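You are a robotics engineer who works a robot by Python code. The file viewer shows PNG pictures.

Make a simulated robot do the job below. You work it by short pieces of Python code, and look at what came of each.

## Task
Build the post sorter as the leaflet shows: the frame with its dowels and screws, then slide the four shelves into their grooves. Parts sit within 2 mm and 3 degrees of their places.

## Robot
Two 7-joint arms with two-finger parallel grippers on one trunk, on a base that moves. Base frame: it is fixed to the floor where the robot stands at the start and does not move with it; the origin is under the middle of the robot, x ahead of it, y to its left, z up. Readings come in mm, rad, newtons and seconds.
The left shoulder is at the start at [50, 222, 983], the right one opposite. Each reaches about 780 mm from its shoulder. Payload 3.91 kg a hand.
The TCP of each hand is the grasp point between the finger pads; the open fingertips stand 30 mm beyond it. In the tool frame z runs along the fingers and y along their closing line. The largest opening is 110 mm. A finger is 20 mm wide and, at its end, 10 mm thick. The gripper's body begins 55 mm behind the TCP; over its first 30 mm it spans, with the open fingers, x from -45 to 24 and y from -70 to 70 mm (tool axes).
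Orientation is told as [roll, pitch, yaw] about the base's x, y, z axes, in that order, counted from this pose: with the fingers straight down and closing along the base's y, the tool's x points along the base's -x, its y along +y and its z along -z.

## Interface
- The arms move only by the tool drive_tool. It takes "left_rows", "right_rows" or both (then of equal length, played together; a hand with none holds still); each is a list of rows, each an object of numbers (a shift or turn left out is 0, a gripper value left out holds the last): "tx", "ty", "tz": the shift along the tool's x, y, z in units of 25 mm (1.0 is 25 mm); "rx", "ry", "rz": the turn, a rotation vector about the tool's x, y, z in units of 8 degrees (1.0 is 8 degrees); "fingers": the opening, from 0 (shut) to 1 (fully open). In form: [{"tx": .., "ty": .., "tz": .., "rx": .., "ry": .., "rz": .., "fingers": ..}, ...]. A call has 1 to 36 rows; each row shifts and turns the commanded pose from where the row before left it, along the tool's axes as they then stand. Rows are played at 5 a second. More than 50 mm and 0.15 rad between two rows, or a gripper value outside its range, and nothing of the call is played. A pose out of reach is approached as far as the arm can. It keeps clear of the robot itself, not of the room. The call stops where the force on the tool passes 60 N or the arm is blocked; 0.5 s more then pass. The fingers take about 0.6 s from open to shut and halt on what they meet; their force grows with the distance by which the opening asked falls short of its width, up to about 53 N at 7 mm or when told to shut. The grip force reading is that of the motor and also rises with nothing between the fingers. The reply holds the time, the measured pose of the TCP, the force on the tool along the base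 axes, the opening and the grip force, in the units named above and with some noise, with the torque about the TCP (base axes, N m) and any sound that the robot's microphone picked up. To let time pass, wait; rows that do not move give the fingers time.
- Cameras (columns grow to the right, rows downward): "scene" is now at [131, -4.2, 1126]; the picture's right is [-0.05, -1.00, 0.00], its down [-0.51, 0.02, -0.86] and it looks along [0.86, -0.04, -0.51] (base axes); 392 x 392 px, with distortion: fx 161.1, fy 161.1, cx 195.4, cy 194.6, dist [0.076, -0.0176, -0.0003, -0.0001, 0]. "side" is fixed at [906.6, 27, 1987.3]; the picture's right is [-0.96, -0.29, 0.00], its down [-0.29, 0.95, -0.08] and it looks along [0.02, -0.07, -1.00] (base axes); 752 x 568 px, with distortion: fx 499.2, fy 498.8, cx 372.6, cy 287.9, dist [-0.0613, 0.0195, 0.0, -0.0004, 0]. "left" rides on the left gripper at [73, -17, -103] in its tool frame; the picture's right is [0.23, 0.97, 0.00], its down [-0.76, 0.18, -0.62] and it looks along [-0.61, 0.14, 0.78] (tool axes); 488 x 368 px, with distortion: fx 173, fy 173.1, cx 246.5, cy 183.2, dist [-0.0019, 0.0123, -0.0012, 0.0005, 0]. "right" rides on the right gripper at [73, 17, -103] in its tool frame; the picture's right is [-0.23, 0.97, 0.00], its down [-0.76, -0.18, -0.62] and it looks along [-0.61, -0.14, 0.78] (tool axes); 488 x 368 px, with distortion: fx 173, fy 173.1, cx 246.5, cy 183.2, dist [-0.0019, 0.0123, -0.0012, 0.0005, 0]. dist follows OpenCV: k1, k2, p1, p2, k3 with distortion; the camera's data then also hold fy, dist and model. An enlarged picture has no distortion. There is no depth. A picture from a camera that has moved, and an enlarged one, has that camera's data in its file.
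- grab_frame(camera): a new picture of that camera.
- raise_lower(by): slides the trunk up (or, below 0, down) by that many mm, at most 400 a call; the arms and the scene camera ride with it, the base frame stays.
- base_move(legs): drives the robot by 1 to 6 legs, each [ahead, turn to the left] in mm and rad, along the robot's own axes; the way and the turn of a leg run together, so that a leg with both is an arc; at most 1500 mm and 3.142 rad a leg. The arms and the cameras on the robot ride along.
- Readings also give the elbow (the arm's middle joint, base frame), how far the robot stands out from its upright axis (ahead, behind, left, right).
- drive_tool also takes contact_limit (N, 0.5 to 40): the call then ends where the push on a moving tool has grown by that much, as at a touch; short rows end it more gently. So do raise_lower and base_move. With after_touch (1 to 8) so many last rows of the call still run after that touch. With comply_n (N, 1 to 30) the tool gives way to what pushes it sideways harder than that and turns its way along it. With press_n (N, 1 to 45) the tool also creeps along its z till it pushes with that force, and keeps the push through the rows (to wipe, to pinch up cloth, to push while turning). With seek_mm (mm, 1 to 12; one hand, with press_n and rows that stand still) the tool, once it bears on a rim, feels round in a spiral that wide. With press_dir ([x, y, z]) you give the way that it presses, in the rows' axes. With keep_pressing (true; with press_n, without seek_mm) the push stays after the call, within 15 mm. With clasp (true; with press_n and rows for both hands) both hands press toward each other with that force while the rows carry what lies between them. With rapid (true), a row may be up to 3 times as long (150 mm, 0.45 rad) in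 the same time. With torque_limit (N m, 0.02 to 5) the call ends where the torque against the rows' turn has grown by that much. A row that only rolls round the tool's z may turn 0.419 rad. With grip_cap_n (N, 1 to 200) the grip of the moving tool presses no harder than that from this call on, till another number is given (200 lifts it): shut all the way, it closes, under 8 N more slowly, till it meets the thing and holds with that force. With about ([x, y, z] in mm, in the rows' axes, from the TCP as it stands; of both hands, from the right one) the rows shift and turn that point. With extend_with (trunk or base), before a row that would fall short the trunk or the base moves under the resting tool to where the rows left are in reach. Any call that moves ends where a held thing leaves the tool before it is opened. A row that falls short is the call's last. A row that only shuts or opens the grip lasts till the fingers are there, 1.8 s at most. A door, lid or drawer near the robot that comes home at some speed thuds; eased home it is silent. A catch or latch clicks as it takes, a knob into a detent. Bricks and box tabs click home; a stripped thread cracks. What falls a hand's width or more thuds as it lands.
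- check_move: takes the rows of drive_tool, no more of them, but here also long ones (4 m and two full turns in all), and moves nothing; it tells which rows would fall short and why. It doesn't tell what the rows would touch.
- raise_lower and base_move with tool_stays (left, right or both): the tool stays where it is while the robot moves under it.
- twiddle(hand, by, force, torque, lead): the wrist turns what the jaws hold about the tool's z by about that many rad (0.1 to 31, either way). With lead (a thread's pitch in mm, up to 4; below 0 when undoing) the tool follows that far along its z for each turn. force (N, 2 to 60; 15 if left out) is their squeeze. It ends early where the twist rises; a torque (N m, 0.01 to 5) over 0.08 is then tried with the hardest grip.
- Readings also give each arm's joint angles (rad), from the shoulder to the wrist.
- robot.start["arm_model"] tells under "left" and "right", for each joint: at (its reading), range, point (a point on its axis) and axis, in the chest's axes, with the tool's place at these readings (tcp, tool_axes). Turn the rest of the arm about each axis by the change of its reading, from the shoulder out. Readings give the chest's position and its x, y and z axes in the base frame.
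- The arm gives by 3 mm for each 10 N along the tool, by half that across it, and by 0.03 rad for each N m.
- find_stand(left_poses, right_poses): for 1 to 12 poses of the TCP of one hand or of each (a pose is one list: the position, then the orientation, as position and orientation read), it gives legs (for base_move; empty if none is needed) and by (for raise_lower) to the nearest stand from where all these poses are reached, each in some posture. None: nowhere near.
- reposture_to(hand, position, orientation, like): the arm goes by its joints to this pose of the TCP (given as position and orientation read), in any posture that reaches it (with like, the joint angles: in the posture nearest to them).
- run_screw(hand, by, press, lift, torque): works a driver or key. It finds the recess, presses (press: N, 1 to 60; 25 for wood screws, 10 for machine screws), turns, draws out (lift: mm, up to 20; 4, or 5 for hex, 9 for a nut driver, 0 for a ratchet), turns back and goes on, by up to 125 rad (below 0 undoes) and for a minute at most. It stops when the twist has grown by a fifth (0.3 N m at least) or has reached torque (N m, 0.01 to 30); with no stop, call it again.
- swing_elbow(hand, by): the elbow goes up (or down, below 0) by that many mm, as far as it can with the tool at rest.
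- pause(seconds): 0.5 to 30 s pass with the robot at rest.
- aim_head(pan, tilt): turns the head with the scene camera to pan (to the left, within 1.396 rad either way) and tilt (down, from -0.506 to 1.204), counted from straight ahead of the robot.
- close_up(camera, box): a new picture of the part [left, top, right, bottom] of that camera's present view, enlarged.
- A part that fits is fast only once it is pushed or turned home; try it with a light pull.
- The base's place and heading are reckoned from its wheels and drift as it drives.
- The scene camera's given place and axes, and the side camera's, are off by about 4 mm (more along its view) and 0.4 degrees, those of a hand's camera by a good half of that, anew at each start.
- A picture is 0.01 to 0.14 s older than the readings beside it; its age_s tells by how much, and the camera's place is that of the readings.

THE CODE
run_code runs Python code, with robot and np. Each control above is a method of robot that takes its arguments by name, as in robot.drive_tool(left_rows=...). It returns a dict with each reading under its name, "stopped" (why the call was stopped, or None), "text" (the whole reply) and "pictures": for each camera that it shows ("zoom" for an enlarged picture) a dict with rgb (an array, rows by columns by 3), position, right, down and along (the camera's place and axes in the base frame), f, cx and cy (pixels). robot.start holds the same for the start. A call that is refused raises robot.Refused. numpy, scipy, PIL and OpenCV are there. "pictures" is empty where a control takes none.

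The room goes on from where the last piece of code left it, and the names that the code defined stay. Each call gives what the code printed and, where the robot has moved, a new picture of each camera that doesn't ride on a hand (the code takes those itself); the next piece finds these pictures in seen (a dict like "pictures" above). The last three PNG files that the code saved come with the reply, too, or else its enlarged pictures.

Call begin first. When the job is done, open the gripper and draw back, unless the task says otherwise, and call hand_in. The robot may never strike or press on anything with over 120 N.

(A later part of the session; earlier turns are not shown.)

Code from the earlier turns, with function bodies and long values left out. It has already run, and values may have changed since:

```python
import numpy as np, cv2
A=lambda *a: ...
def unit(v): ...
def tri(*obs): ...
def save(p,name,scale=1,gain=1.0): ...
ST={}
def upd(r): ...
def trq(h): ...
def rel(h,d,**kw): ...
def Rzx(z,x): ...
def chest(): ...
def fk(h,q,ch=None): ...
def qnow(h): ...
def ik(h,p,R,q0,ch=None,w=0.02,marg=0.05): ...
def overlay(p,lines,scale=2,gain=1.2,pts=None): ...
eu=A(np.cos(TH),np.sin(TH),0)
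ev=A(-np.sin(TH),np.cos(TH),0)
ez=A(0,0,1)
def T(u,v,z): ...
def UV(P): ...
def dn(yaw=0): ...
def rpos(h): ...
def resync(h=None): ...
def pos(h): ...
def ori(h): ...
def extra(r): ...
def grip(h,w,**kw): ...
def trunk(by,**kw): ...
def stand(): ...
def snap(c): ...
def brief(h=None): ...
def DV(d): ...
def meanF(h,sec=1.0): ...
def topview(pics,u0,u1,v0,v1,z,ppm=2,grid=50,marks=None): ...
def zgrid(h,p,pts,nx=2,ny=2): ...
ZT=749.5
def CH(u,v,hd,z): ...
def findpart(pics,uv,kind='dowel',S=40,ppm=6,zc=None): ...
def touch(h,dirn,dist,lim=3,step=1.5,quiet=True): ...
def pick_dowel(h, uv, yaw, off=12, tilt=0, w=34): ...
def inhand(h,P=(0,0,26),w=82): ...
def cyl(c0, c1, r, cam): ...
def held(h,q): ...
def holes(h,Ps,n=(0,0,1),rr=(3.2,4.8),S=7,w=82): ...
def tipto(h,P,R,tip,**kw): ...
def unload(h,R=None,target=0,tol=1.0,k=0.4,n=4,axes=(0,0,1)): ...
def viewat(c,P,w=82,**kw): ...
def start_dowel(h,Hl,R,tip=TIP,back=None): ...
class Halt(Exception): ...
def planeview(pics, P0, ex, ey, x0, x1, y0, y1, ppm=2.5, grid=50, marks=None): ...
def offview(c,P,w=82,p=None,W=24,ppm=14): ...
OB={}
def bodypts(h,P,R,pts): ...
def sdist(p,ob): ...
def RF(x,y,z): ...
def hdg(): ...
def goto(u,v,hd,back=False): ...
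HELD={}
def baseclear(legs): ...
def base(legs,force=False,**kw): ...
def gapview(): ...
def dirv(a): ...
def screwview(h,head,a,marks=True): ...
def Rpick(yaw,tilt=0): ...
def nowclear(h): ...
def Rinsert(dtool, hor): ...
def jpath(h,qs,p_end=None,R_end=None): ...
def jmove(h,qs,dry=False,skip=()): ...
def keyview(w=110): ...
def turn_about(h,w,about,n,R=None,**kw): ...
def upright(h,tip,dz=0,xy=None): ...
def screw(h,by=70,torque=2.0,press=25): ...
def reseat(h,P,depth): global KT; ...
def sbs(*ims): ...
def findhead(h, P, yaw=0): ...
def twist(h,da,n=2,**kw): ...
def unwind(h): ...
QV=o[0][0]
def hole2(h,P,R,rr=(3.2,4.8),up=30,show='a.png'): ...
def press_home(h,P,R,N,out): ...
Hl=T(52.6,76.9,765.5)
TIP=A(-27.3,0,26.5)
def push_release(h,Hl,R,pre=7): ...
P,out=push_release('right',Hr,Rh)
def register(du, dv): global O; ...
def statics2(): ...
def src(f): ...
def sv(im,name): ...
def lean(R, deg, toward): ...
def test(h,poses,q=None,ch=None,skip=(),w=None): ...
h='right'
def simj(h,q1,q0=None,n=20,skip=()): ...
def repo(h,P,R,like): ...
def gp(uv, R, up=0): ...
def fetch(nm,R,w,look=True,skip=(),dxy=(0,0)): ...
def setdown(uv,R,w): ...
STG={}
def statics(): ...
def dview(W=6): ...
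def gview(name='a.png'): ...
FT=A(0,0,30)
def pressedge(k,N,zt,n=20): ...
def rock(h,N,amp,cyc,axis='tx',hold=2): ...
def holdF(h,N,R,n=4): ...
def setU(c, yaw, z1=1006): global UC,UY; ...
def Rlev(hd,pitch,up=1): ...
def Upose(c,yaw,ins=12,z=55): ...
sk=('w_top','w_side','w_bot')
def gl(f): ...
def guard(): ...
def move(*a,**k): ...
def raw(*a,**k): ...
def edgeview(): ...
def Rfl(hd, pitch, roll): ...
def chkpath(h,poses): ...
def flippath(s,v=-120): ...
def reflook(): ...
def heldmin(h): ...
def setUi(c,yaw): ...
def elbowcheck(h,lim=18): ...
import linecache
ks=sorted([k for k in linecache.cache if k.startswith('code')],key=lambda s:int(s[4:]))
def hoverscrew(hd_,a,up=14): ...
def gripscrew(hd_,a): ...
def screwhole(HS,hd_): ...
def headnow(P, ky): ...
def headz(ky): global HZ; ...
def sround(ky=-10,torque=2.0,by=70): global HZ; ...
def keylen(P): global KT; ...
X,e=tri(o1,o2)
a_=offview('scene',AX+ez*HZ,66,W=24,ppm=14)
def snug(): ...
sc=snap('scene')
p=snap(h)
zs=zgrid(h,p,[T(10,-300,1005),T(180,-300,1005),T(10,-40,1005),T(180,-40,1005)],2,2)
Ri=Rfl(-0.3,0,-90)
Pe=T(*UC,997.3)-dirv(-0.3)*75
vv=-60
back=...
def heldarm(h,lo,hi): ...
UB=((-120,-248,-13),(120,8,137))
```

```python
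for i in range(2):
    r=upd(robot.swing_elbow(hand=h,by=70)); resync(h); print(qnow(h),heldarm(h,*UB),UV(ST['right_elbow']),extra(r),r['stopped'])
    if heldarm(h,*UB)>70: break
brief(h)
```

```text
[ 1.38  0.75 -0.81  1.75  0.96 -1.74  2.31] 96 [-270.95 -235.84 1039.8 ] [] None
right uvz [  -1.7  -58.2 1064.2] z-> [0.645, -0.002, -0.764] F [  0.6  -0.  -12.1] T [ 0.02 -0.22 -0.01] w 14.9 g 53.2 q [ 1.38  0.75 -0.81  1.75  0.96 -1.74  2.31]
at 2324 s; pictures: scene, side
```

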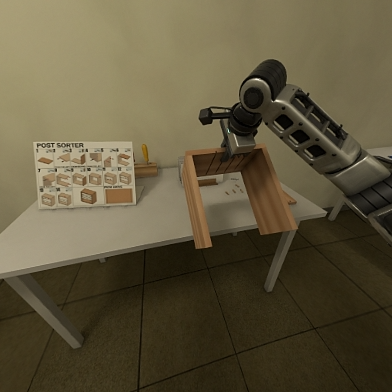

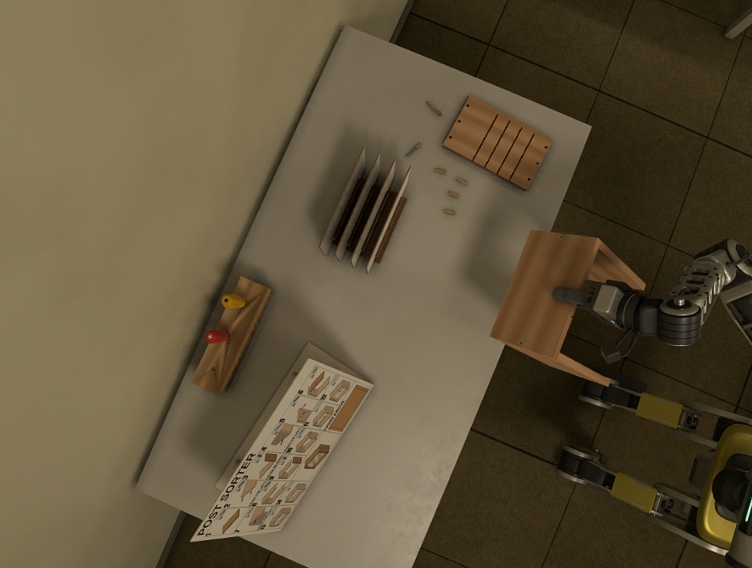

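```python
for ro in(-60,-30):
    move(h,T(0,vv,1065),Rfl(0,50,ro),astep=0.06); print(heldarm(h,*UB),qnow(h))
    if heldarm(h,*UB)<40: raise Halt('U near arm')
move(h,*back[3],astep=0.06); print(qnow(h),(ori(h).T@trq(h)).round(2))
move(h,*back[4],step=12,astep=0.05); move(h,T(-45,10,790),Rfl(0,0,90),step=12,astep=0.05); upd(robot.pause(seconds=0.5)); brief(h)
sc=snap('scene'); zs=zgrid('scene',sc,[T(-80,-160,750),T(-80,180,750),T(120,-160,750),T(120,180,750)],1,1)
sv(topview([sc]+zs,-80,130,-180,200,ZT,3,20),'b.png'); p=snap(h); save(p,'a.png',2)
sv(planeview([p],T(0,10,ZT),-ev,ez,-140,140,-50,60,ppm=3.5,grid=10),'c.png')
```

```text
97 [ 1.43  0.78 -0.87  1.73  1.   -1.71  1.81]
107 [ 1.5   0.81 -0.97  1.74  1.05 -1.67  1.31]
[ 1.66  0.87 -1.2   1.74  1.16 -1.55 -0.72] [-1.23 -0.01 -0.03]
right uvz [-44.4   7.5 790.7] z-> [1.0, 0.002, -0.003] F [ -0.4   0.5 -11.9] T [-0.04  0.76  0.02] w 14.9 g 52.8 q [ 0.83  0.76 -1.63  1.83 -0.81 -1.3   0.39]
at 2344 s; pictures: scene, side, b.png, a.png, c.png
```

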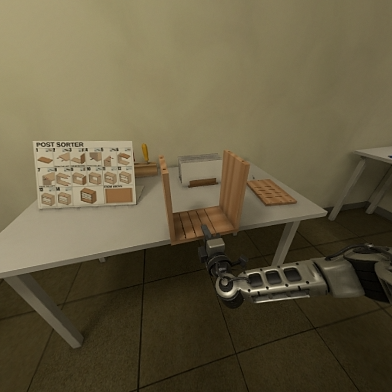

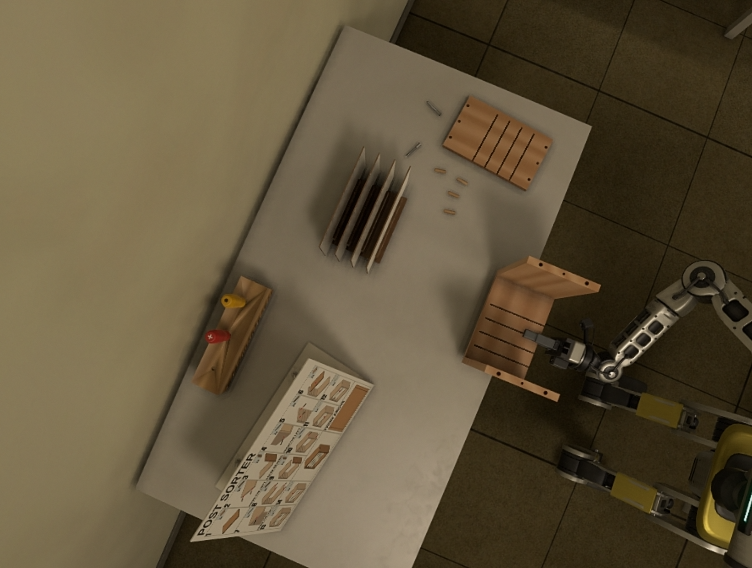

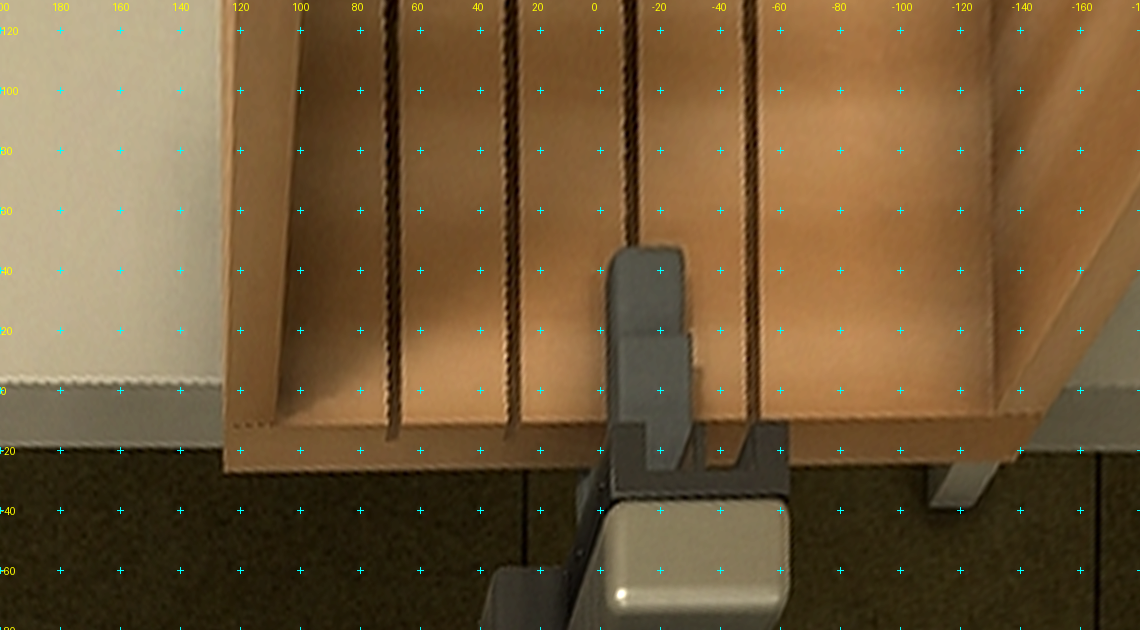

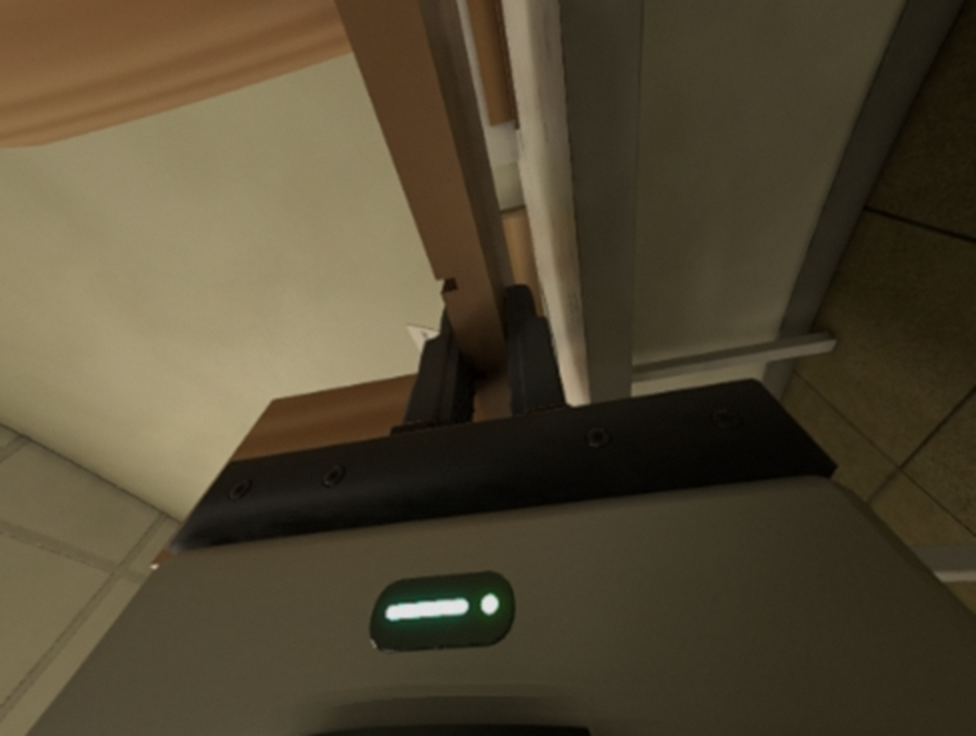

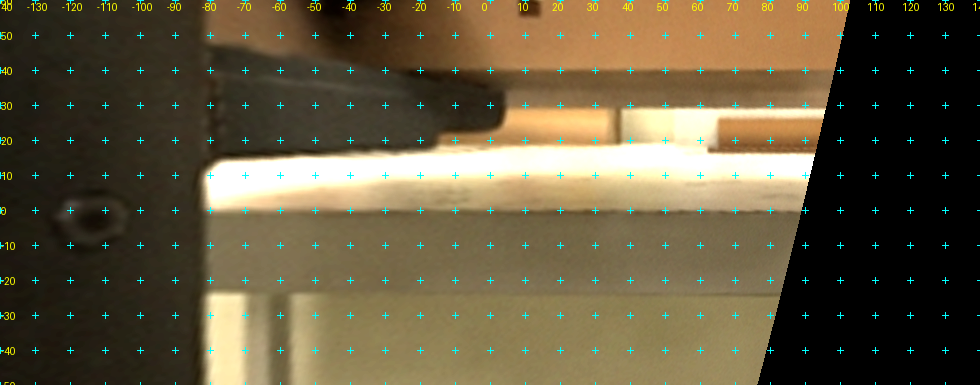

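```python
Ri=Rfl(0,0,90)
move(h,T(-38.5,10,775),Ri,step=8)
ok=touch(h,-ez,24,lim=4,step=1.5); print(ok,UV(rpos(h)),meanF(h,0.5),DV(trq(h)))
if abs(rpos(h)[2]-757.5)>4: raise Halt('unexpected height')
print(unload(h,Ri,k=0.3,tol=1.5,n=5),UV(rpos(h)),DV(trq(h)))
grip(h,0,grip_cap_n=5); print(meanF(h,0.5),DV(trq(h)))
grip(h,40,grip_cap_n=200); HELD[h]=[]; upd(robot.pause(seconds=0.5)); resync(h); PU=rpos(h).copy(); print(UV(PU))
move(h,PU-eu*70,Ri,step=15); setU(UV(PU+eu*61.5)[:2],-90); upd(robot.pause(seconds=0.5))
p=snap(h); Pe=T(*UC,ZT+7.5)-eu*75
zs=zgrid(h,p,[Pe+dirv(UY)*125+ez*30,Pe-dirv(UY)*125-ez*20,Pe+dirv(UY)*125-ez*20],1,2)
sv(planeview([p]+zs,Pe,dirv(UY),ez,-140,140,-30,40,ppm=4.5,grid=10),'b.png')
```

```text
True [-37.84  10.38 757.6 ] [-0.11  0.08 -6.03] [ 0.01  0.49 -0.01]
[ 0.   -0.    0.57] [-37.94  10.36 757.2 ] [-0.01  0.24 -0.02]
[ 2.5  -0.99  0.72] [0.05 0.18 0.05]
[-37.94   9.46 754.9 ]
at 2357 s; pictures: scene, side, b.png
```

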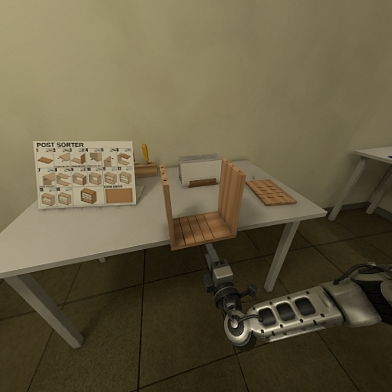

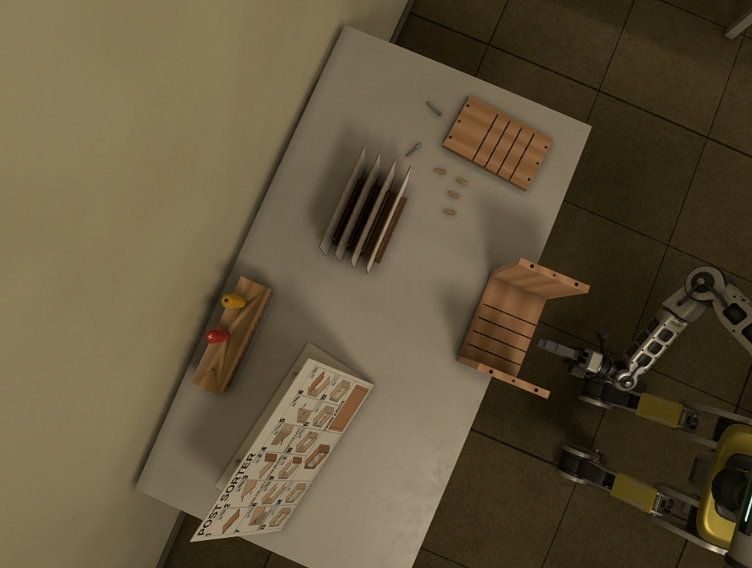

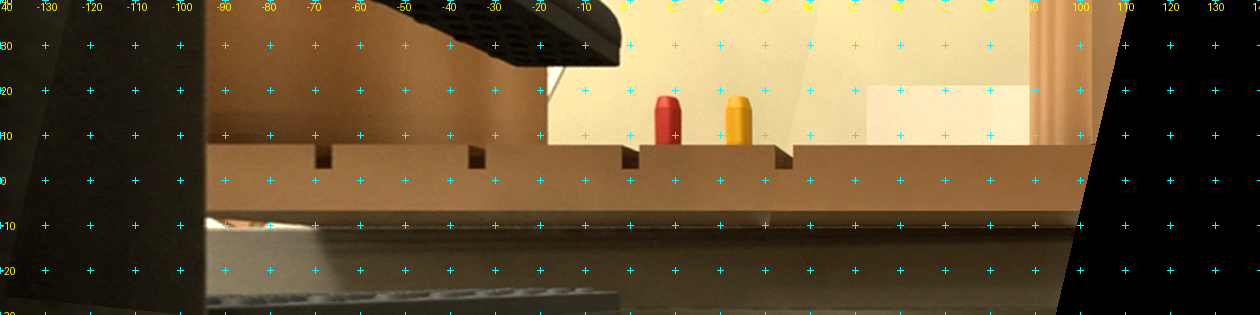

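```python
Rp_=Rlev(0,18,1)
tipto(h,T(-80,UC[1],762),Rp_,FT,fingers=80/110,skip=sk)
ok=touch(h,eu,40,lim=2.5,step=3); print(ok,UV(held(h,FT)))
u0=UV(held(h,FT))[0]
move(h,pos(h)+eu*72,Rp_,step=6,contact_limit=12,skip=sk); print(UV(held(h,FT)),meanF(h,0.5))
setU((UC[0]+72,UC[1]),-90)
move(h,pos(h)-eu*60+ez*10,skip=sk); move(h,T(-70,0,1000),Rlev(10,15,1),fingers=34/110); move(h,T(0,-10,1110),Rlev(10,35,1)); upd(robot.pause(seconds=0.5)); brief(h)
p=snap(h); save(p,'a.png',2); sv(topview([p],0,200,-140,160,1004.5,3.5,20),'b.png')
```

```text
True [-48.68   8.89 761.08]
[ 23.03   9.05 761.63] [-1.72 -0.16  0.44]
right uvz [   0.3   -8.7 1108.9] z-> [0.807, 0.143, -0.574] F [-0.4  0.8  0.4] T [-0.01 -0.01 -0.01] w 33.9 g 0.0 q [ 1.95  0.9  -1.54  1.86  1.15 -1.2  -2.2 ]
at 2371 s; pictures: scene, side, a.png, b.png
```

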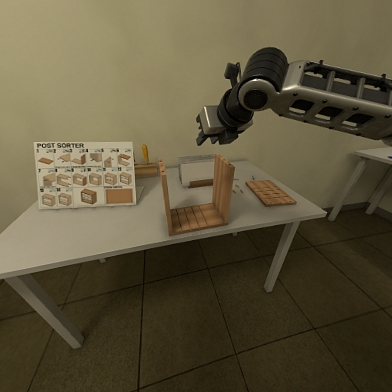

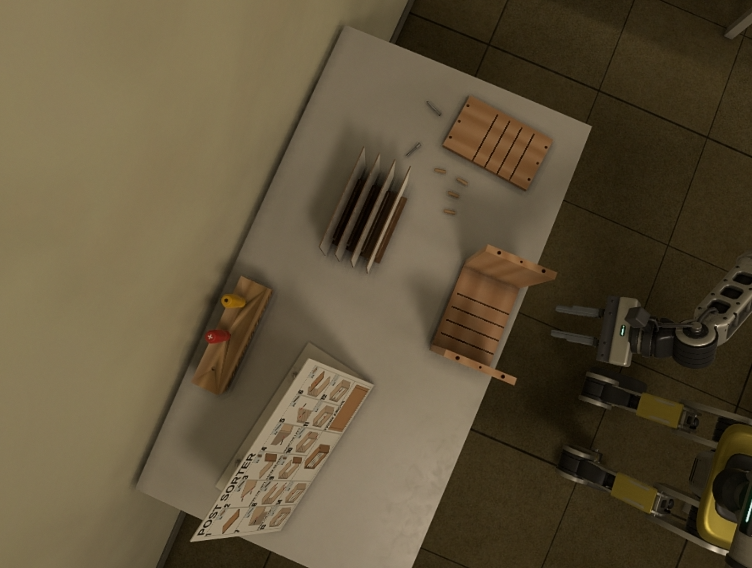

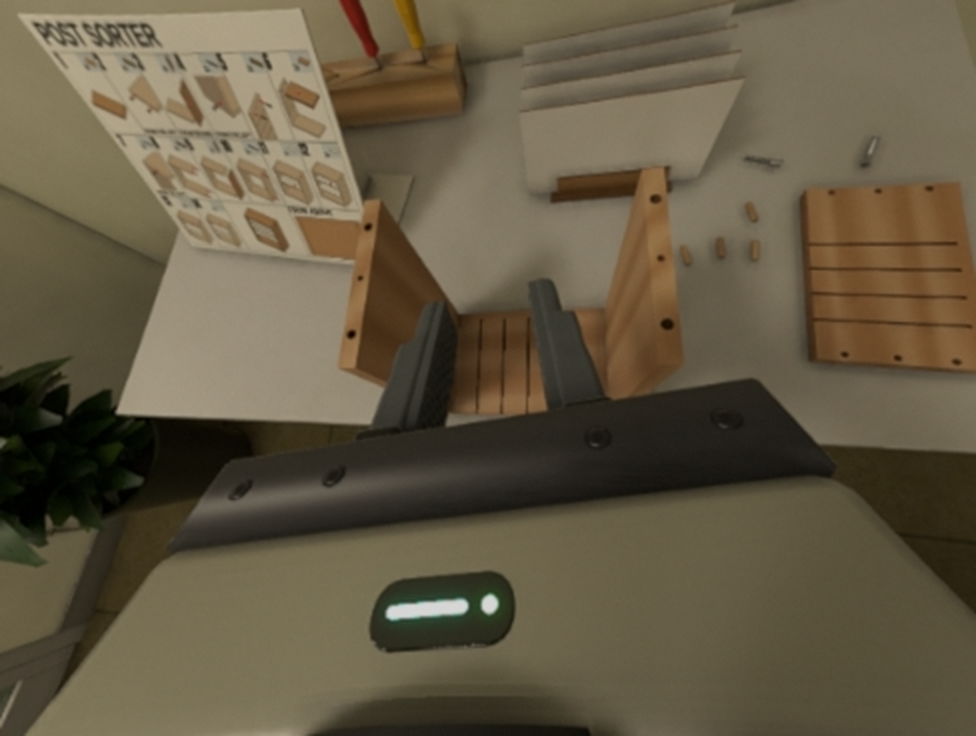

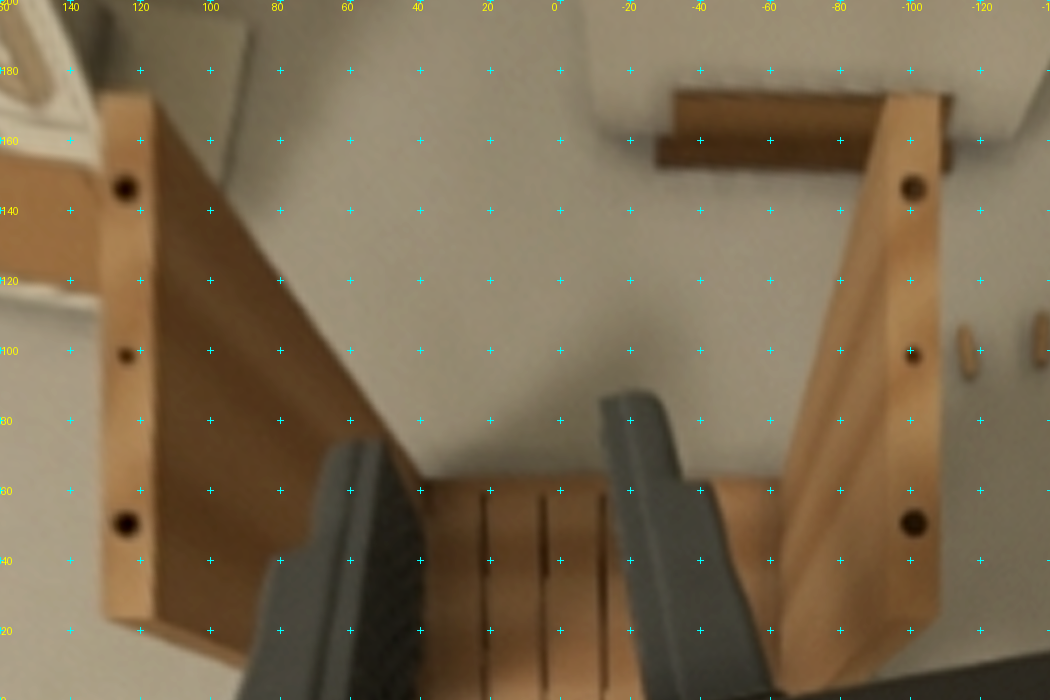

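```python
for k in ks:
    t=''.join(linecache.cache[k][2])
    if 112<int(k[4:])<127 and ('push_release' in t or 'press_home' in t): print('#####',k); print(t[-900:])
setU((98.5,11.6),-90)
HOL={'TF':(146.3,124.3),'TN':(50.5,124),'BF':(146.3,-100.8),'BN':(50.8,-101.3)}
for u,v,hd,hh in [(-330,-130,30,40),(-350,-170,30,45),(-400,-100,15,30),(-450,50,0,20)]:
    ch=CH(u,v,hd,1107); print(u,v,hd)
    for k,uv in HOL.items():
        R_=Rzx(dirv(hh),ez); q,e,ea,pts=ik(h,T(*uv,1004.5)-R_@TIP,R_,QV,ch); print('  ',k,q,round(e,1),UV(pts[3]).round(),'sw',np.linalg.norm(pts[5]-pts[1]).round())
    for k,(c,a) in STG.items():
        R_=Rpick(a,0); q,e,ea,pts=ik(h,T(*c,ZT+30)-dirv(a)*12,R_,A(1.3,1,-1.3,1,1.4,-1.4,0.5),ch); print('  ',k,round(e,1),'sw',np.linalg.norm(pts[5]-pts[1]).round(),end='')
    print()
```

```text
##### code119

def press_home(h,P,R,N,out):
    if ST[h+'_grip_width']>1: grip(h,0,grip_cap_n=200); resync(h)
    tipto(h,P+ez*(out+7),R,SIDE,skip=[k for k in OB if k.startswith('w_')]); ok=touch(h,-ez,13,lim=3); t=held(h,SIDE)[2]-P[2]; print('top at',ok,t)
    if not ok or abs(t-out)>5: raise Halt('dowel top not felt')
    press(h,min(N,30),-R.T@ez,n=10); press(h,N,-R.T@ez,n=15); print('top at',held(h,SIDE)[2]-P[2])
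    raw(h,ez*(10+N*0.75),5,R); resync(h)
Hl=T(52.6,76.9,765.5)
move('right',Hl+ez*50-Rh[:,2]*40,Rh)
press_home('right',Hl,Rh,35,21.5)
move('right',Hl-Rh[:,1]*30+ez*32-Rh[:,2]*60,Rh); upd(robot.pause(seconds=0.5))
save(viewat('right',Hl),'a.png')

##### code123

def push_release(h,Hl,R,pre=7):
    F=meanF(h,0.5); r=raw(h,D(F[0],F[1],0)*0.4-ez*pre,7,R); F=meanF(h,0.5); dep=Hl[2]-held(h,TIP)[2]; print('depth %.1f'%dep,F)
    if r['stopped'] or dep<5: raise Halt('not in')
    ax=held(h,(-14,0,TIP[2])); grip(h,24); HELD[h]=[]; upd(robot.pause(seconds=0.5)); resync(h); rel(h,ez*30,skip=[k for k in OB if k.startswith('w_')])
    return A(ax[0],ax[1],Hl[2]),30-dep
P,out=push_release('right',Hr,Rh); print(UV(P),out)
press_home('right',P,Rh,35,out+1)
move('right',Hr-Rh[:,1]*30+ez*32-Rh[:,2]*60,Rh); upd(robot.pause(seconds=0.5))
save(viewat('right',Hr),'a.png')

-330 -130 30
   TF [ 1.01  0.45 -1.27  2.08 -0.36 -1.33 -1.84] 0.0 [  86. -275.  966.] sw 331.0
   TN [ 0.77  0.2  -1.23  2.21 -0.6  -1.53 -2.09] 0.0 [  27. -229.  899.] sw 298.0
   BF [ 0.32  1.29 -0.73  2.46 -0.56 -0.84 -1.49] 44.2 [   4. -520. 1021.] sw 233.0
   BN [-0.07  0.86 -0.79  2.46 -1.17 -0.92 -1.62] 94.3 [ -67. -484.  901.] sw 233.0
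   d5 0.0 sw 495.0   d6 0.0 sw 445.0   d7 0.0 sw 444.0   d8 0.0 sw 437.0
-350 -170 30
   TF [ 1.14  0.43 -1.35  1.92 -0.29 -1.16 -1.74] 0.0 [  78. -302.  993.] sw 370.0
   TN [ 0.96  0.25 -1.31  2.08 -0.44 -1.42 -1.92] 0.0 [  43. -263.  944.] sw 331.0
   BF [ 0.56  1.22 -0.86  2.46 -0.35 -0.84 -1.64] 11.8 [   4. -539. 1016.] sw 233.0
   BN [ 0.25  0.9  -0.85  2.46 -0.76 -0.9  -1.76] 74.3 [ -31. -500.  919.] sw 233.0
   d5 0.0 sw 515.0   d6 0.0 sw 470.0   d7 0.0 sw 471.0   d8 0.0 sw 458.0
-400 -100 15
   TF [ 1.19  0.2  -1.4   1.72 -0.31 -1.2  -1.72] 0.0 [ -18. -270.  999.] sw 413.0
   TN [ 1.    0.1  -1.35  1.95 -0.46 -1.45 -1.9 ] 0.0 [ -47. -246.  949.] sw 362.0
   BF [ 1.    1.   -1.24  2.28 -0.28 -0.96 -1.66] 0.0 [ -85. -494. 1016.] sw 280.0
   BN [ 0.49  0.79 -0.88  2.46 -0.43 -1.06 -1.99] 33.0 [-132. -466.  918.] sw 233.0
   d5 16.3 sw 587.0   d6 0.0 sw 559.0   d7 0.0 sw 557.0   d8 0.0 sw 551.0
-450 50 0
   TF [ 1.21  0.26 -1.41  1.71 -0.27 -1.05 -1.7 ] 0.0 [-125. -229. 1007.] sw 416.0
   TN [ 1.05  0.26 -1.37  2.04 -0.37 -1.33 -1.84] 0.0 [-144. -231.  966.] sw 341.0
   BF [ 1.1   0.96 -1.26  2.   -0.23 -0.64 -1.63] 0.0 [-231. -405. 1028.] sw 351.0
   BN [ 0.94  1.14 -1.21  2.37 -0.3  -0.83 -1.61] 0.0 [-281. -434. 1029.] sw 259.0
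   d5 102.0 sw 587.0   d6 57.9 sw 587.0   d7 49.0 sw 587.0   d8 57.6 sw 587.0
at 2371 s; pictures: none, as the robot has not moved
```

```python
trunk(1107-chest()[0][2])
move(h,T(-60,-60,1130),Rfl(5,60,90)); move(h,RF(400,-250,1100),dn(hdg())); brief(h)
goto(-480,0,0); base([[195,0]]); stand()
move(h,T(200,-270,960),dn(0)); elbowcheck(h); upd(robot.pause(seconds=0.5))
p=snap(h); zs=zgrid(h,p,[T(220,-330,ZT),T(340,-330,ZT),T(220,-180,ZT),T(340,-180,ZT)],1,1)
off=[]
for k,(c,a) in STG.items():
    c2,a2,sz,o=findpart([p]+zs,c,S=28); print(k,c2,a2,sz)
    if c2 is not None: off.append(c2-c)
print(np.mean(off,0)); sv(topview([p]+zs,200,360,-350,-170,ZT+4,4,20),'a.png')
```

```text
right uvz [-152.1  -66.9 1102.9] z-> [0.0, -0.002, -1.0] F [0.1 1.  0.4] T [-0.02 -0.03 -0.01] w 33.9 g 0.0 q [ 2.13  0.94 -1.66  1.78  1.98 -1.85  0.89]
stand uv [-482.   -1. 1102.] heading 0.0
stand uv [-287.   -1. 1103.] heading 0.1
  elbow [ -35. -439. 1151.] clear 172 [ 1.83  0.88 -1.78  1.57  1.73 -1.56  0.68]
d5 [ 304.88 -306.02] 8.789903830782745 (np.float64(32.4), np.float64(8.4))
d6 [ 252.36 -261.08] -2.0634850255729926 (np.float64(31.7), np.float64(8.3))
d7 [ 245.36 -216.04] 9.202280087805239 (np.float64(31.8), np.float64(8.4))
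d8 [ 244.15 -301.73] -7.062086342691688 (np.float64(31.8), np.float64(8.5))
[-5.91 -3.57]
at 2390 s; pictures: scene, side, a.png
```

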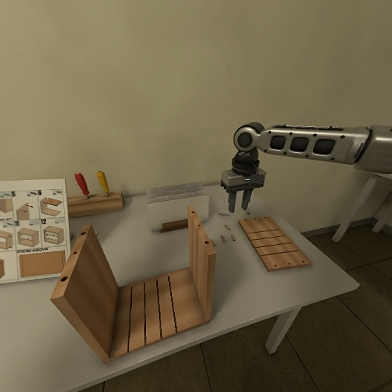

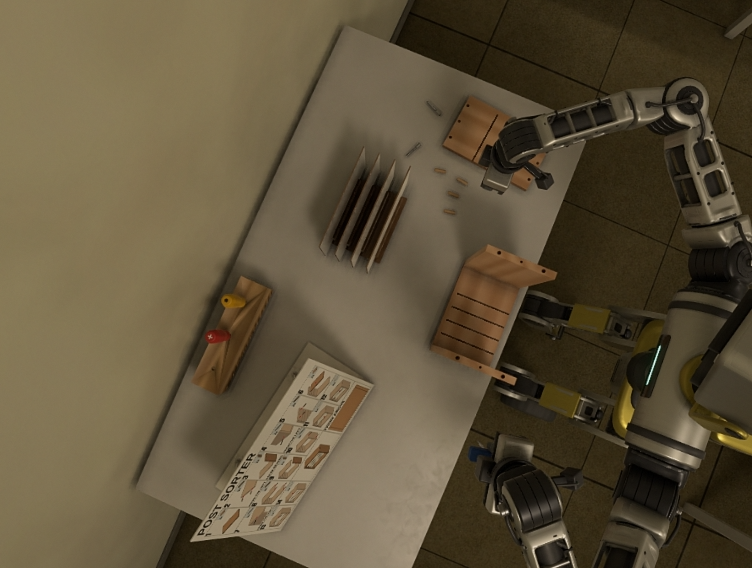

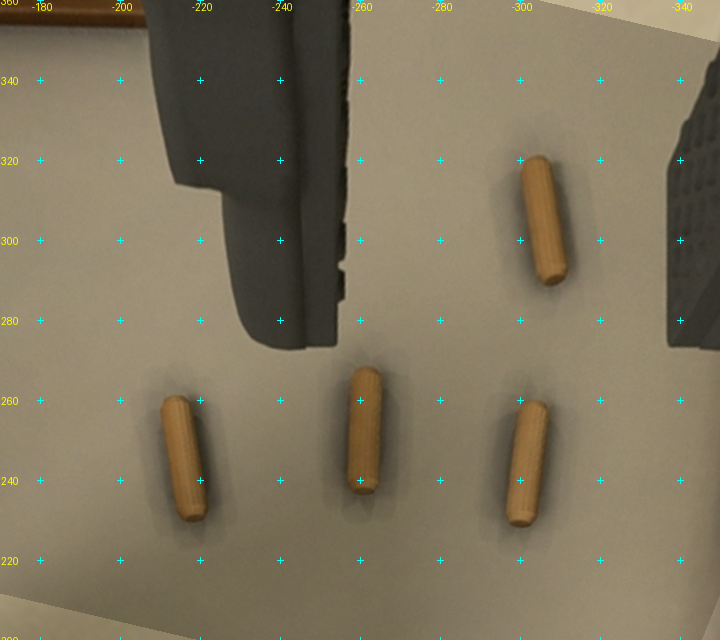

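```python
register(-5.9,-3.6); setU((98.5,11.6),-91)
def getdowel(k):
    c,a=STG[k]; a=a-1.2
    move(h,T(c[0]-20,c[1]-10,900),dn(a)); grip(h,34,grip_cap_n=200)
    o=pick_dowel(h,c,a); HELD[h]=[TIP]
    z=inhand(h); zi=overlay(z,cyl(TIP,TIP+A(30,0,0),4,z['position']),scale=1,gain=1.5)
    move(h,T(170,-290,1000),dn(30)); elbowcheck(h); return sbs(o,zi)
def toinsert(hh,back=195):
    move(h,T(150,-300,1090),dn(100)); base([[-back,0]]); stand()
    move(h,T(-10,-220,1110),Rfl(hh,60,150)); move(h,T(0,-150,1110),Rlev(hh,35,1)); print(qnow(h))
im=getdowel('d7'); sv(im,'a.png')
toinsert(15)
move(h,T(0,0,1115),Rlev(10,35,1)); upd(robot.pause(seconds=0.5))
p=snap(h); sv(topview([p],0,200,-140,160,1004.5,3.5,20,marks=[v for v in HOL.values()]),'b.png')
```

```text
dowel [ 252.33 -213.43] 8.847485038049227 (np.float64(32.5), np.float64(8.6))
dowel [ 250.83 -212.88] 8.410624108228724 (np.float64(32.7), np.float64(8.7))
touch True [ 239.19 -216.04  779.3 ]
w 6.1 F [0.9 1.  0. ]
w 6.1
  elbow [ -63. -458. 1158.] clear 212 [ 1.9   1.   -1.72  1.69  1.77 -1.68  0.16]
stand uv [-470.    1. 1106.] heading 0.1
[ 1.88  0.97 -1.47  2.21  1.1  -1.25 -2.05]
at 2410 s; pictures: scene, side, a.png, b.png
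```

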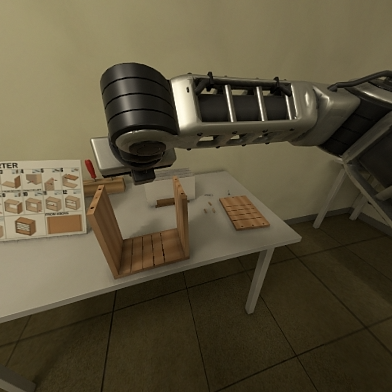

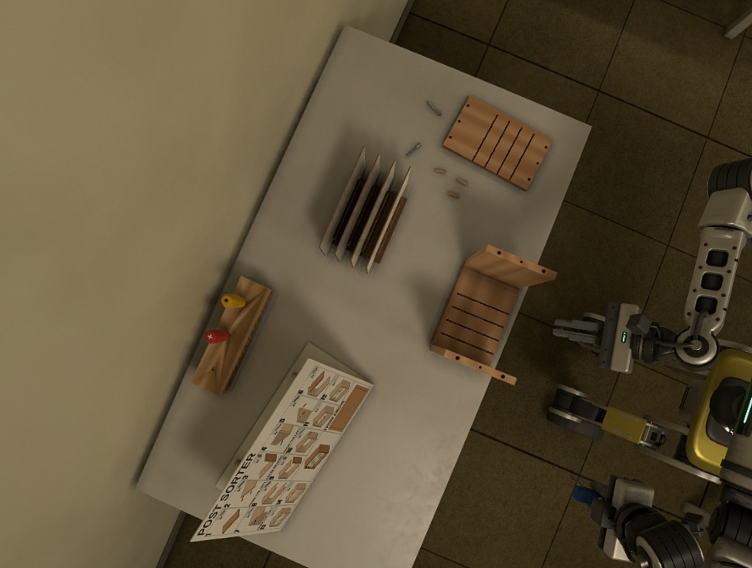

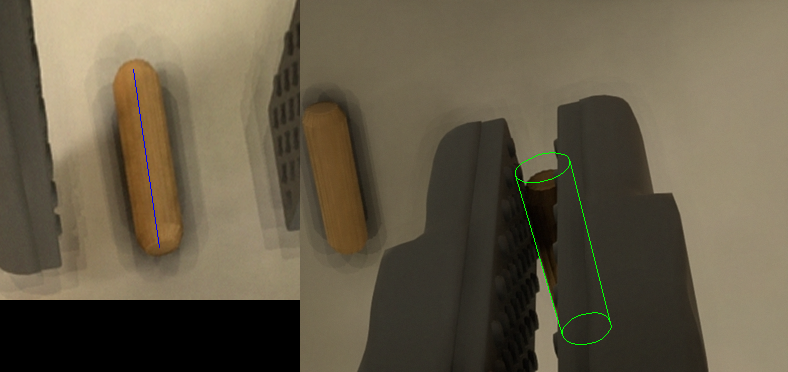

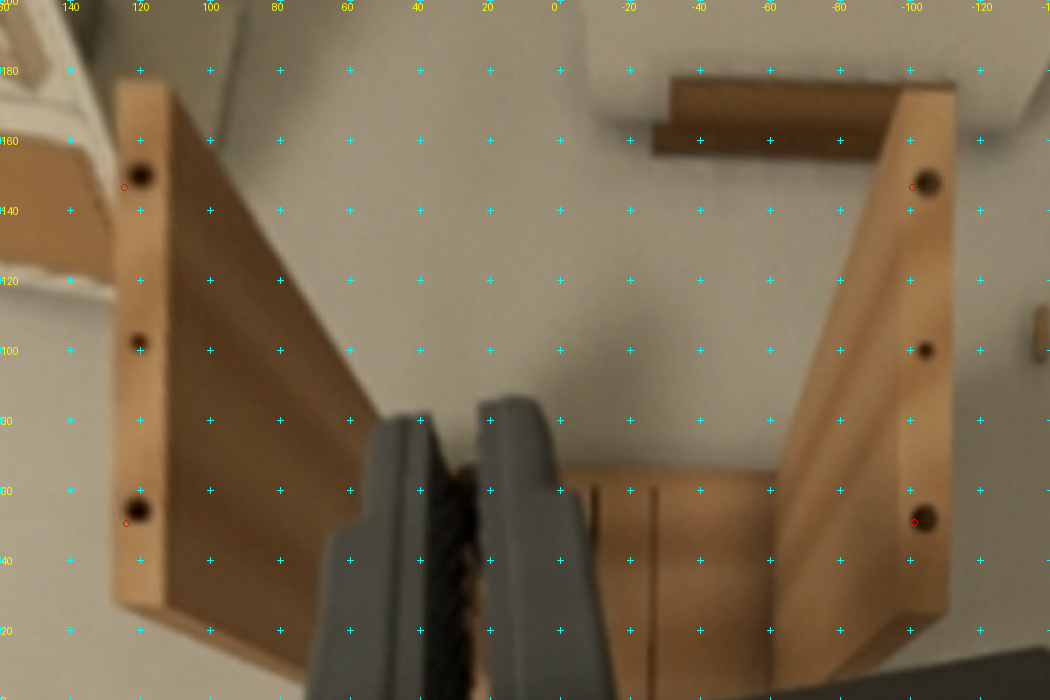

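```python
HOL={'TF':(150,120),'TN':(54.3,120.5),'BF':(147.7,-105),'BN':(52,-104)}; setU((101,7.8),-90.5)
for k,hh in [('TF',50),('TF',58),('TF',65),('TN',20),('TN',35),('BF',55),('BF',65),('BN',20),('BN',40)]:
    R_=Rzx(dirv(hh),ez); P_=T(*HOL[k],1004.5-10)-R_@TIP
    q=ik(h,P_+ez*60,R_,qnow(h))[0]; print(k,hh); test(h,[(P_,R_)],q=q)
```

```text
TF 50
[ 133.  100. 1022.] q [ 1.3   0.31 -1.46  1.41 -0.31 -0.22 -1.51] err 0.0 marg 0.71 sw 472 elb [-139. -292. 1030.] {('fore', 'w_bot'): -4, ('body', 'w_top'): 13, ('finger', 'w_top'): 5}
TF 58
[ 136.   98. 1022.] q [ 1.28  0.31 -1.4   1.31 -0.47  0.03 -1.39] err 0.0 marg 0.71 sw 488 elb [-141. -293. 1026.] {('fore', 'w_bot'): -23, ('body', 'w_top'): 26, ('finger', 'w_top'): 5}
TF 65
[ 139.   96. 1022.] q [ 1.24  0.28 -1.29  1.2  -0.54  0.27 -1.39] err 0.0 marg 0.68 sw 506 elb [-142. -284. 1015.] {('fore', 'w_bot'): -33, ('wrist', 'w_bot'): 21, ('finger', 'w_top'): 5}
TN 20
[  29.  111. 1022.] q [ 1.13  0.13 -1.44  1.83 -0.36 -1.29 -1.75] err 0.0 marg 0.53 sw 389 elb [-149. -239.  980.] {('finger', 'w_top'): 5}
TN 35
[  33.  105. 1022.] q [ 1.2   0.3  -1.47  1.88 -0.27 -0.94 -1.69] err 0.0 marg 0.63 sw 377 elb [-148. -291. 1002.] {('finger', 'w_top'): 5}
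BF 55
[ 133. -127. 1022.] q [ 1.07  0.82 -1.1   1.51 -0.5   0.37 -1.4 ] err 0.0 marg 1.01 sw 455 elb [-226. -428. 1010.] {('body', 'w_bot'): 22, ('finger', 'w_bot'): 5}
BF 65
[ 137. -129. 1022.] q [ 1.1   0.75 -1.07  1.31 -0.46  0.68 -1.46] err 0.0 marg 1.15 sw 489 elb [-210. -411. 1010.] {('finger', 'w_bot'): 5}
BN 20
[  27. -113. 1022.] q [ 1.02  0.93 -1.3   2.27 -0.31 -0.93 -1.66] err 0.0 marg 0.24 sw 284 elb [-252. -449. 1009.] {('finger', 'w_bot'): 5}
BN 40
[  32. -121. 1022.] q [ 1.04  1.09 -1.26  2.14 -0.35 -0.31 -1.51] err 0.0 marg 0.38 sw 317 elb [-283. -477. 1033.] {('finger', 'w_bot'): 5}
at 2410 s; pictures: none, as the robot has not moved
```

```python
Rh=Rzx(dirv(58),ez)
move(h,T(90,-140,1110),Rlev(50,35,1))
X,e=hole2(h,T(*HOL['BF'],1004.5),Rh); Hl=A(X[0],X[1],1004.5); elbowcheck(h)
d=start_dowel(h,Hl,Rh); brief(h)
sv(offview('scene',Hl,66,W=30,ppm=12),'b.png')
```

```text
Traceback (most recent call last):
  File "code237", line 2, in <module>
    move(h,T(90,-140,1110),Rlev(50,35,1))
    ~~~~^^^^^^^^^^^^^^^^^^^^^^^^^^^^^^^^^
  File "code184", line 13, in move
    def move(*a,**k): guard(); return _mv(*a,**k)
                                      ~~~^^^^^^^^
  File "code64", line 50, in move
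    return _move(h,p,R,**kw)
  File "code47", line 11, in move
    if 'every row is in reach' not in t: raise Halt(h+' '+str(UV(p).round())+' '+t)
                                         ^^^^^^^^^^^^^^^^^^^^^^^^^^^^^^^^^^^^^^^^^^
Halt: right [  90. -140. 1110.] right hand would fall short: row 6 (row 6: joint 7 at its end (1 is at the shoulder); short by 19.0 mm and 0.087 rad; another posture of the arm reaches the last pose; with extend_with the robot looks for a place from which the rows are in reach)
at 2410 s; pictures: scene, side
```

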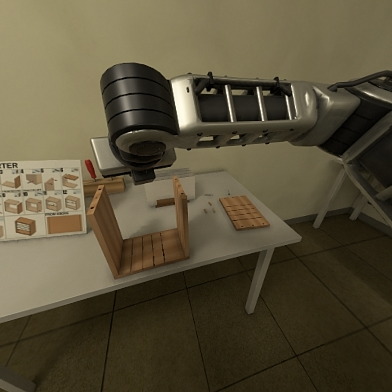

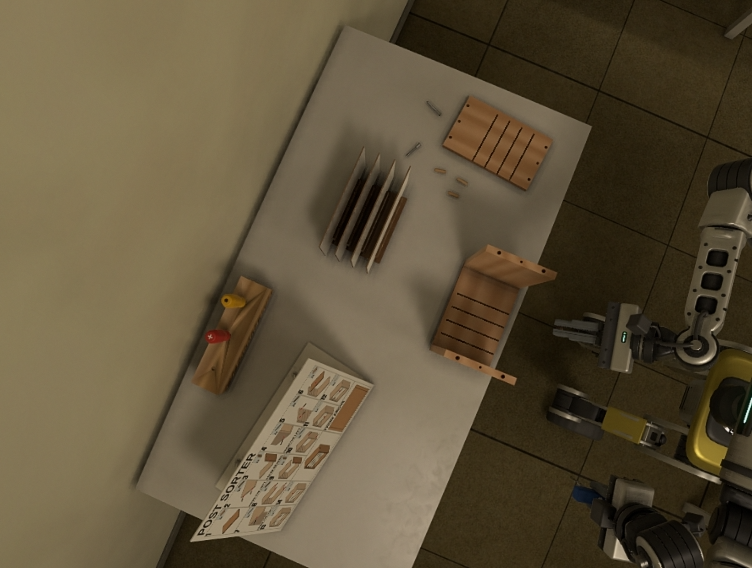

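```python
def hole3(P,R,hv=12,show='a.png'):
    Rv=Rlev(hv,40,1); move(h,P-Rv[:,1]*26+ez*78-dirv(hv)*10,Rv); upd(robot.pause(seconds=0.5)); Y1,im1,ob1=holes(h,[P],S=9)
    hd_=np.degrees(np.arctan2(*DV(R[:,2])[[1,0]])); pit=-np.degrees(np.arcsin(R[2,2]))
    move(h,Y1[0]+ez*85-dirv(hv)*40,Rlev(hv,pit,1)); move(h,Y1[0]-R[:,1]*26+ez*75-dirv(hd_)*40,R)
    move(h,Y1[0]-R[:,1]*26+ez*48-dirv(hd_)*40,R); upd(robot.pause(seconds=0.5)); Y2,im2,ob2=holes(h,Y1)
    X,e=tri(ob1[0],ob2[0]); print(UV(X),e); sv(sbs(im1,im2),show); return X,e
X,e=hole3(T(*HOL['BF'],1004.5),Rh); Hl=A(X[0],X[1],1004.5); elbowcheck(h)
```

```text
hole [ 146.93 -106.21 1004.5 ] r 3.94 sc 1.00
  hole [ 146.91 -106.03 1004.5 ] r 3.98 sc 1.00
[ 146.86 -106.19 1004.65] [0.05, 0.05]
  elbow [-235. -451. 1057.] clear 134 [ 1.28  0.94 -1.36  1.63 -0.14  0.34 -1.6 ]
at 2418 s; pictures: scene, side, a.png
```

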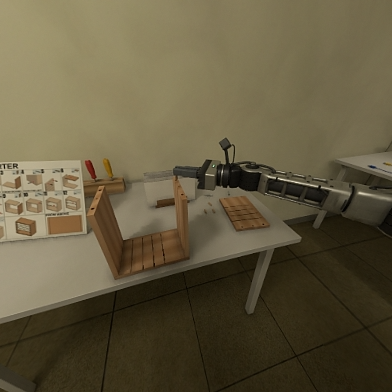

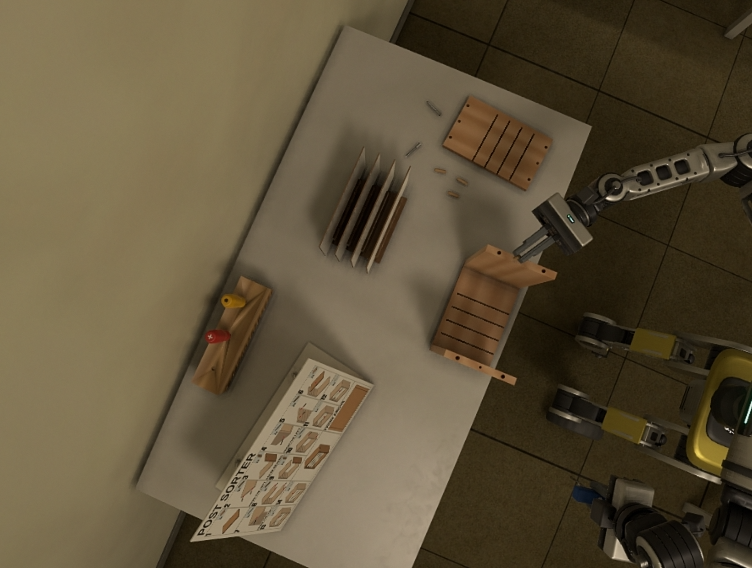

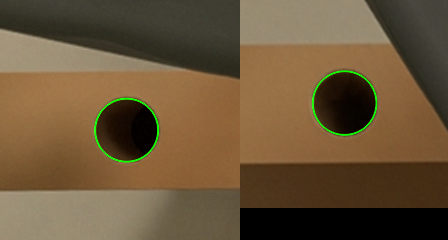

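```python
def startd(Hl,R_,tip):
    b=unit(-R_[:,2]*A(1,1,0))
    tipto(h,Hl+ez*10+b*15,R_,tip,skip=sk); tipto(h,Hl+ez*3.5,R_,tip,step=10); upd(robot.pause(seconds=0.5))
    a_=offview('scene',Hl,66,W=24,ppm=14)
    touch(h,-ez,14,lim=4,step=1.0); d=Hl[2]-held(h,tip)[2]; print('depth %.1f'%d,meanF(h,0.5))
    sv(sbs(a_,offview('scene',Hl,66,W=24,ppm=14)),'b.png'); return d
d=startd(Hl,Rh,TIP)
```

```text
depth 0.8 [-2.38  1.03  0.66]
at 2423 s; pictures: scene, side, b.png
```

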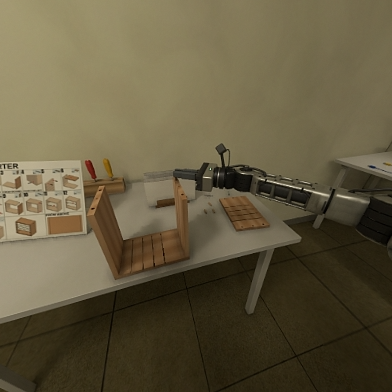

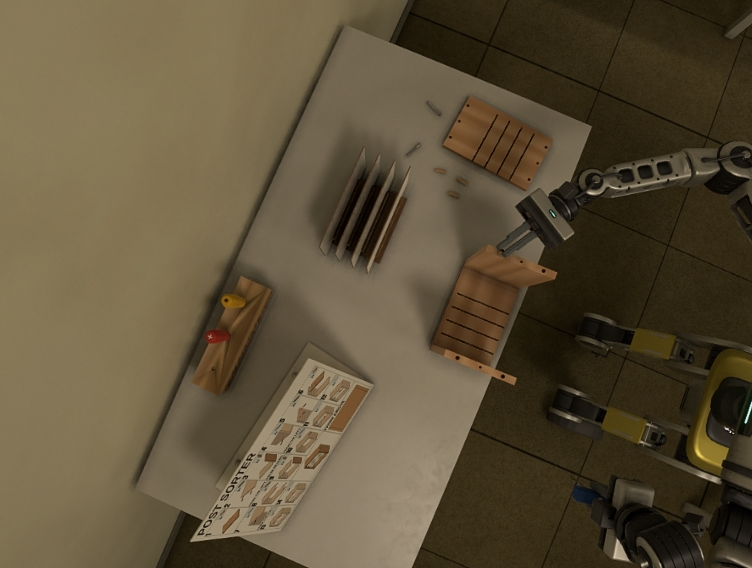

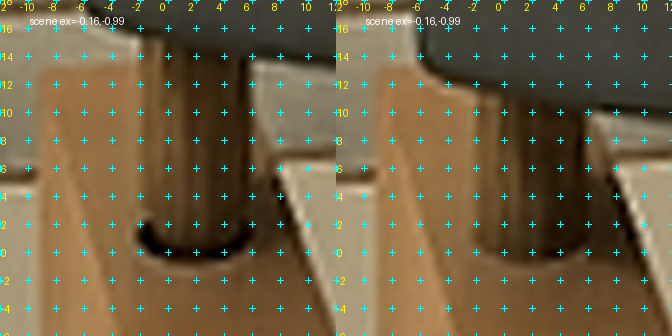

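```python
P,out=push_release(h,Hl,Rh); print(UV(P),out)
a_=offview('scene',Hl+ez*5,66,W=24,ppm=14)
press_home(h,P,Rh,45,out-1)
move(h,Hl-Rh[:,1]*30+ez*50-Rh[:,2]*60,Rh); upd(robot.pause(seconds=0.5))
sv(sbs(a_,viewat(h,Hl)),'a.png')
```

```text
depth 3.1 [-0.36 -1.45  9.35]
Traceback (most recent call last):
  File "code240", line 1, in <module>
    P,out=push_release(h,Hl,Rh); print(UV(P),out)
          ~~~~~~~~~~~~^^^^^^^^^
  File "code123", line 4, in push_release
    if r['stopped'] or dep<5: raise Halt('not in')
                              ^^^^^^^^^^^^^^^^^^^^
Halt: not in
at 2425 s; pictures: scene, side
```

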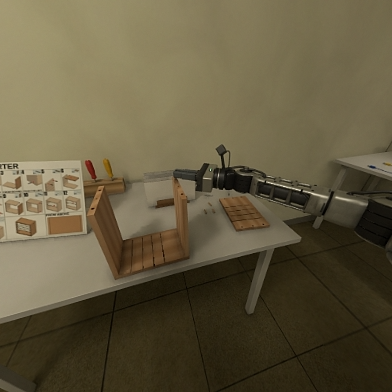

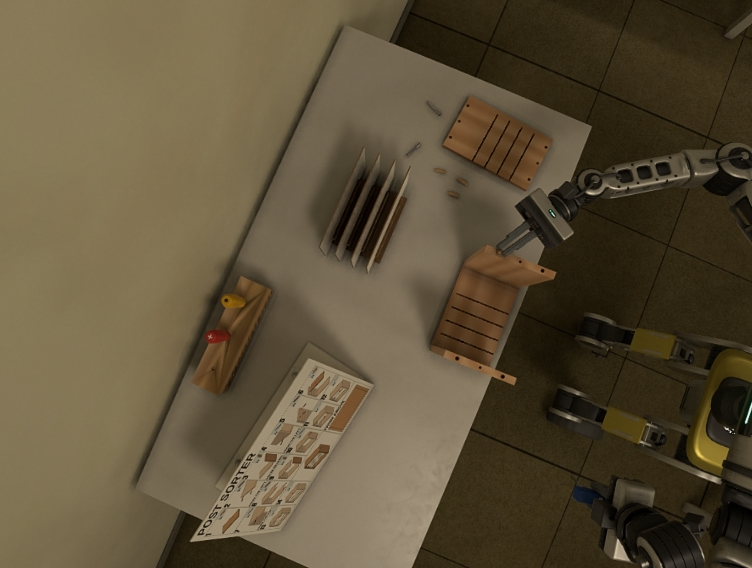

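```python
a_=offview('scene',Hl,66,W=24,ppm=14)
r=raw(h,-ez*7,7,Rh); F=meanF(h,0.5); print('depth',Hl[2]-held(h,TIP)[2],F,ST[h+'_grip_width'])
z=inhand(h); zi=overlay(z,cyl(TIP,TIP+A(30,0,0),4,z['position']),scale=1,gain=1.5)
sv(sbs(a_,offview('scene',Hl,66,W=24,ppm=14),zi),'a.png')
```

```text
depth 4.866817945465755 [ 1.52 -2.26 14.47] 6.1
at 2427 s; pictures: scene, side, a.png
```

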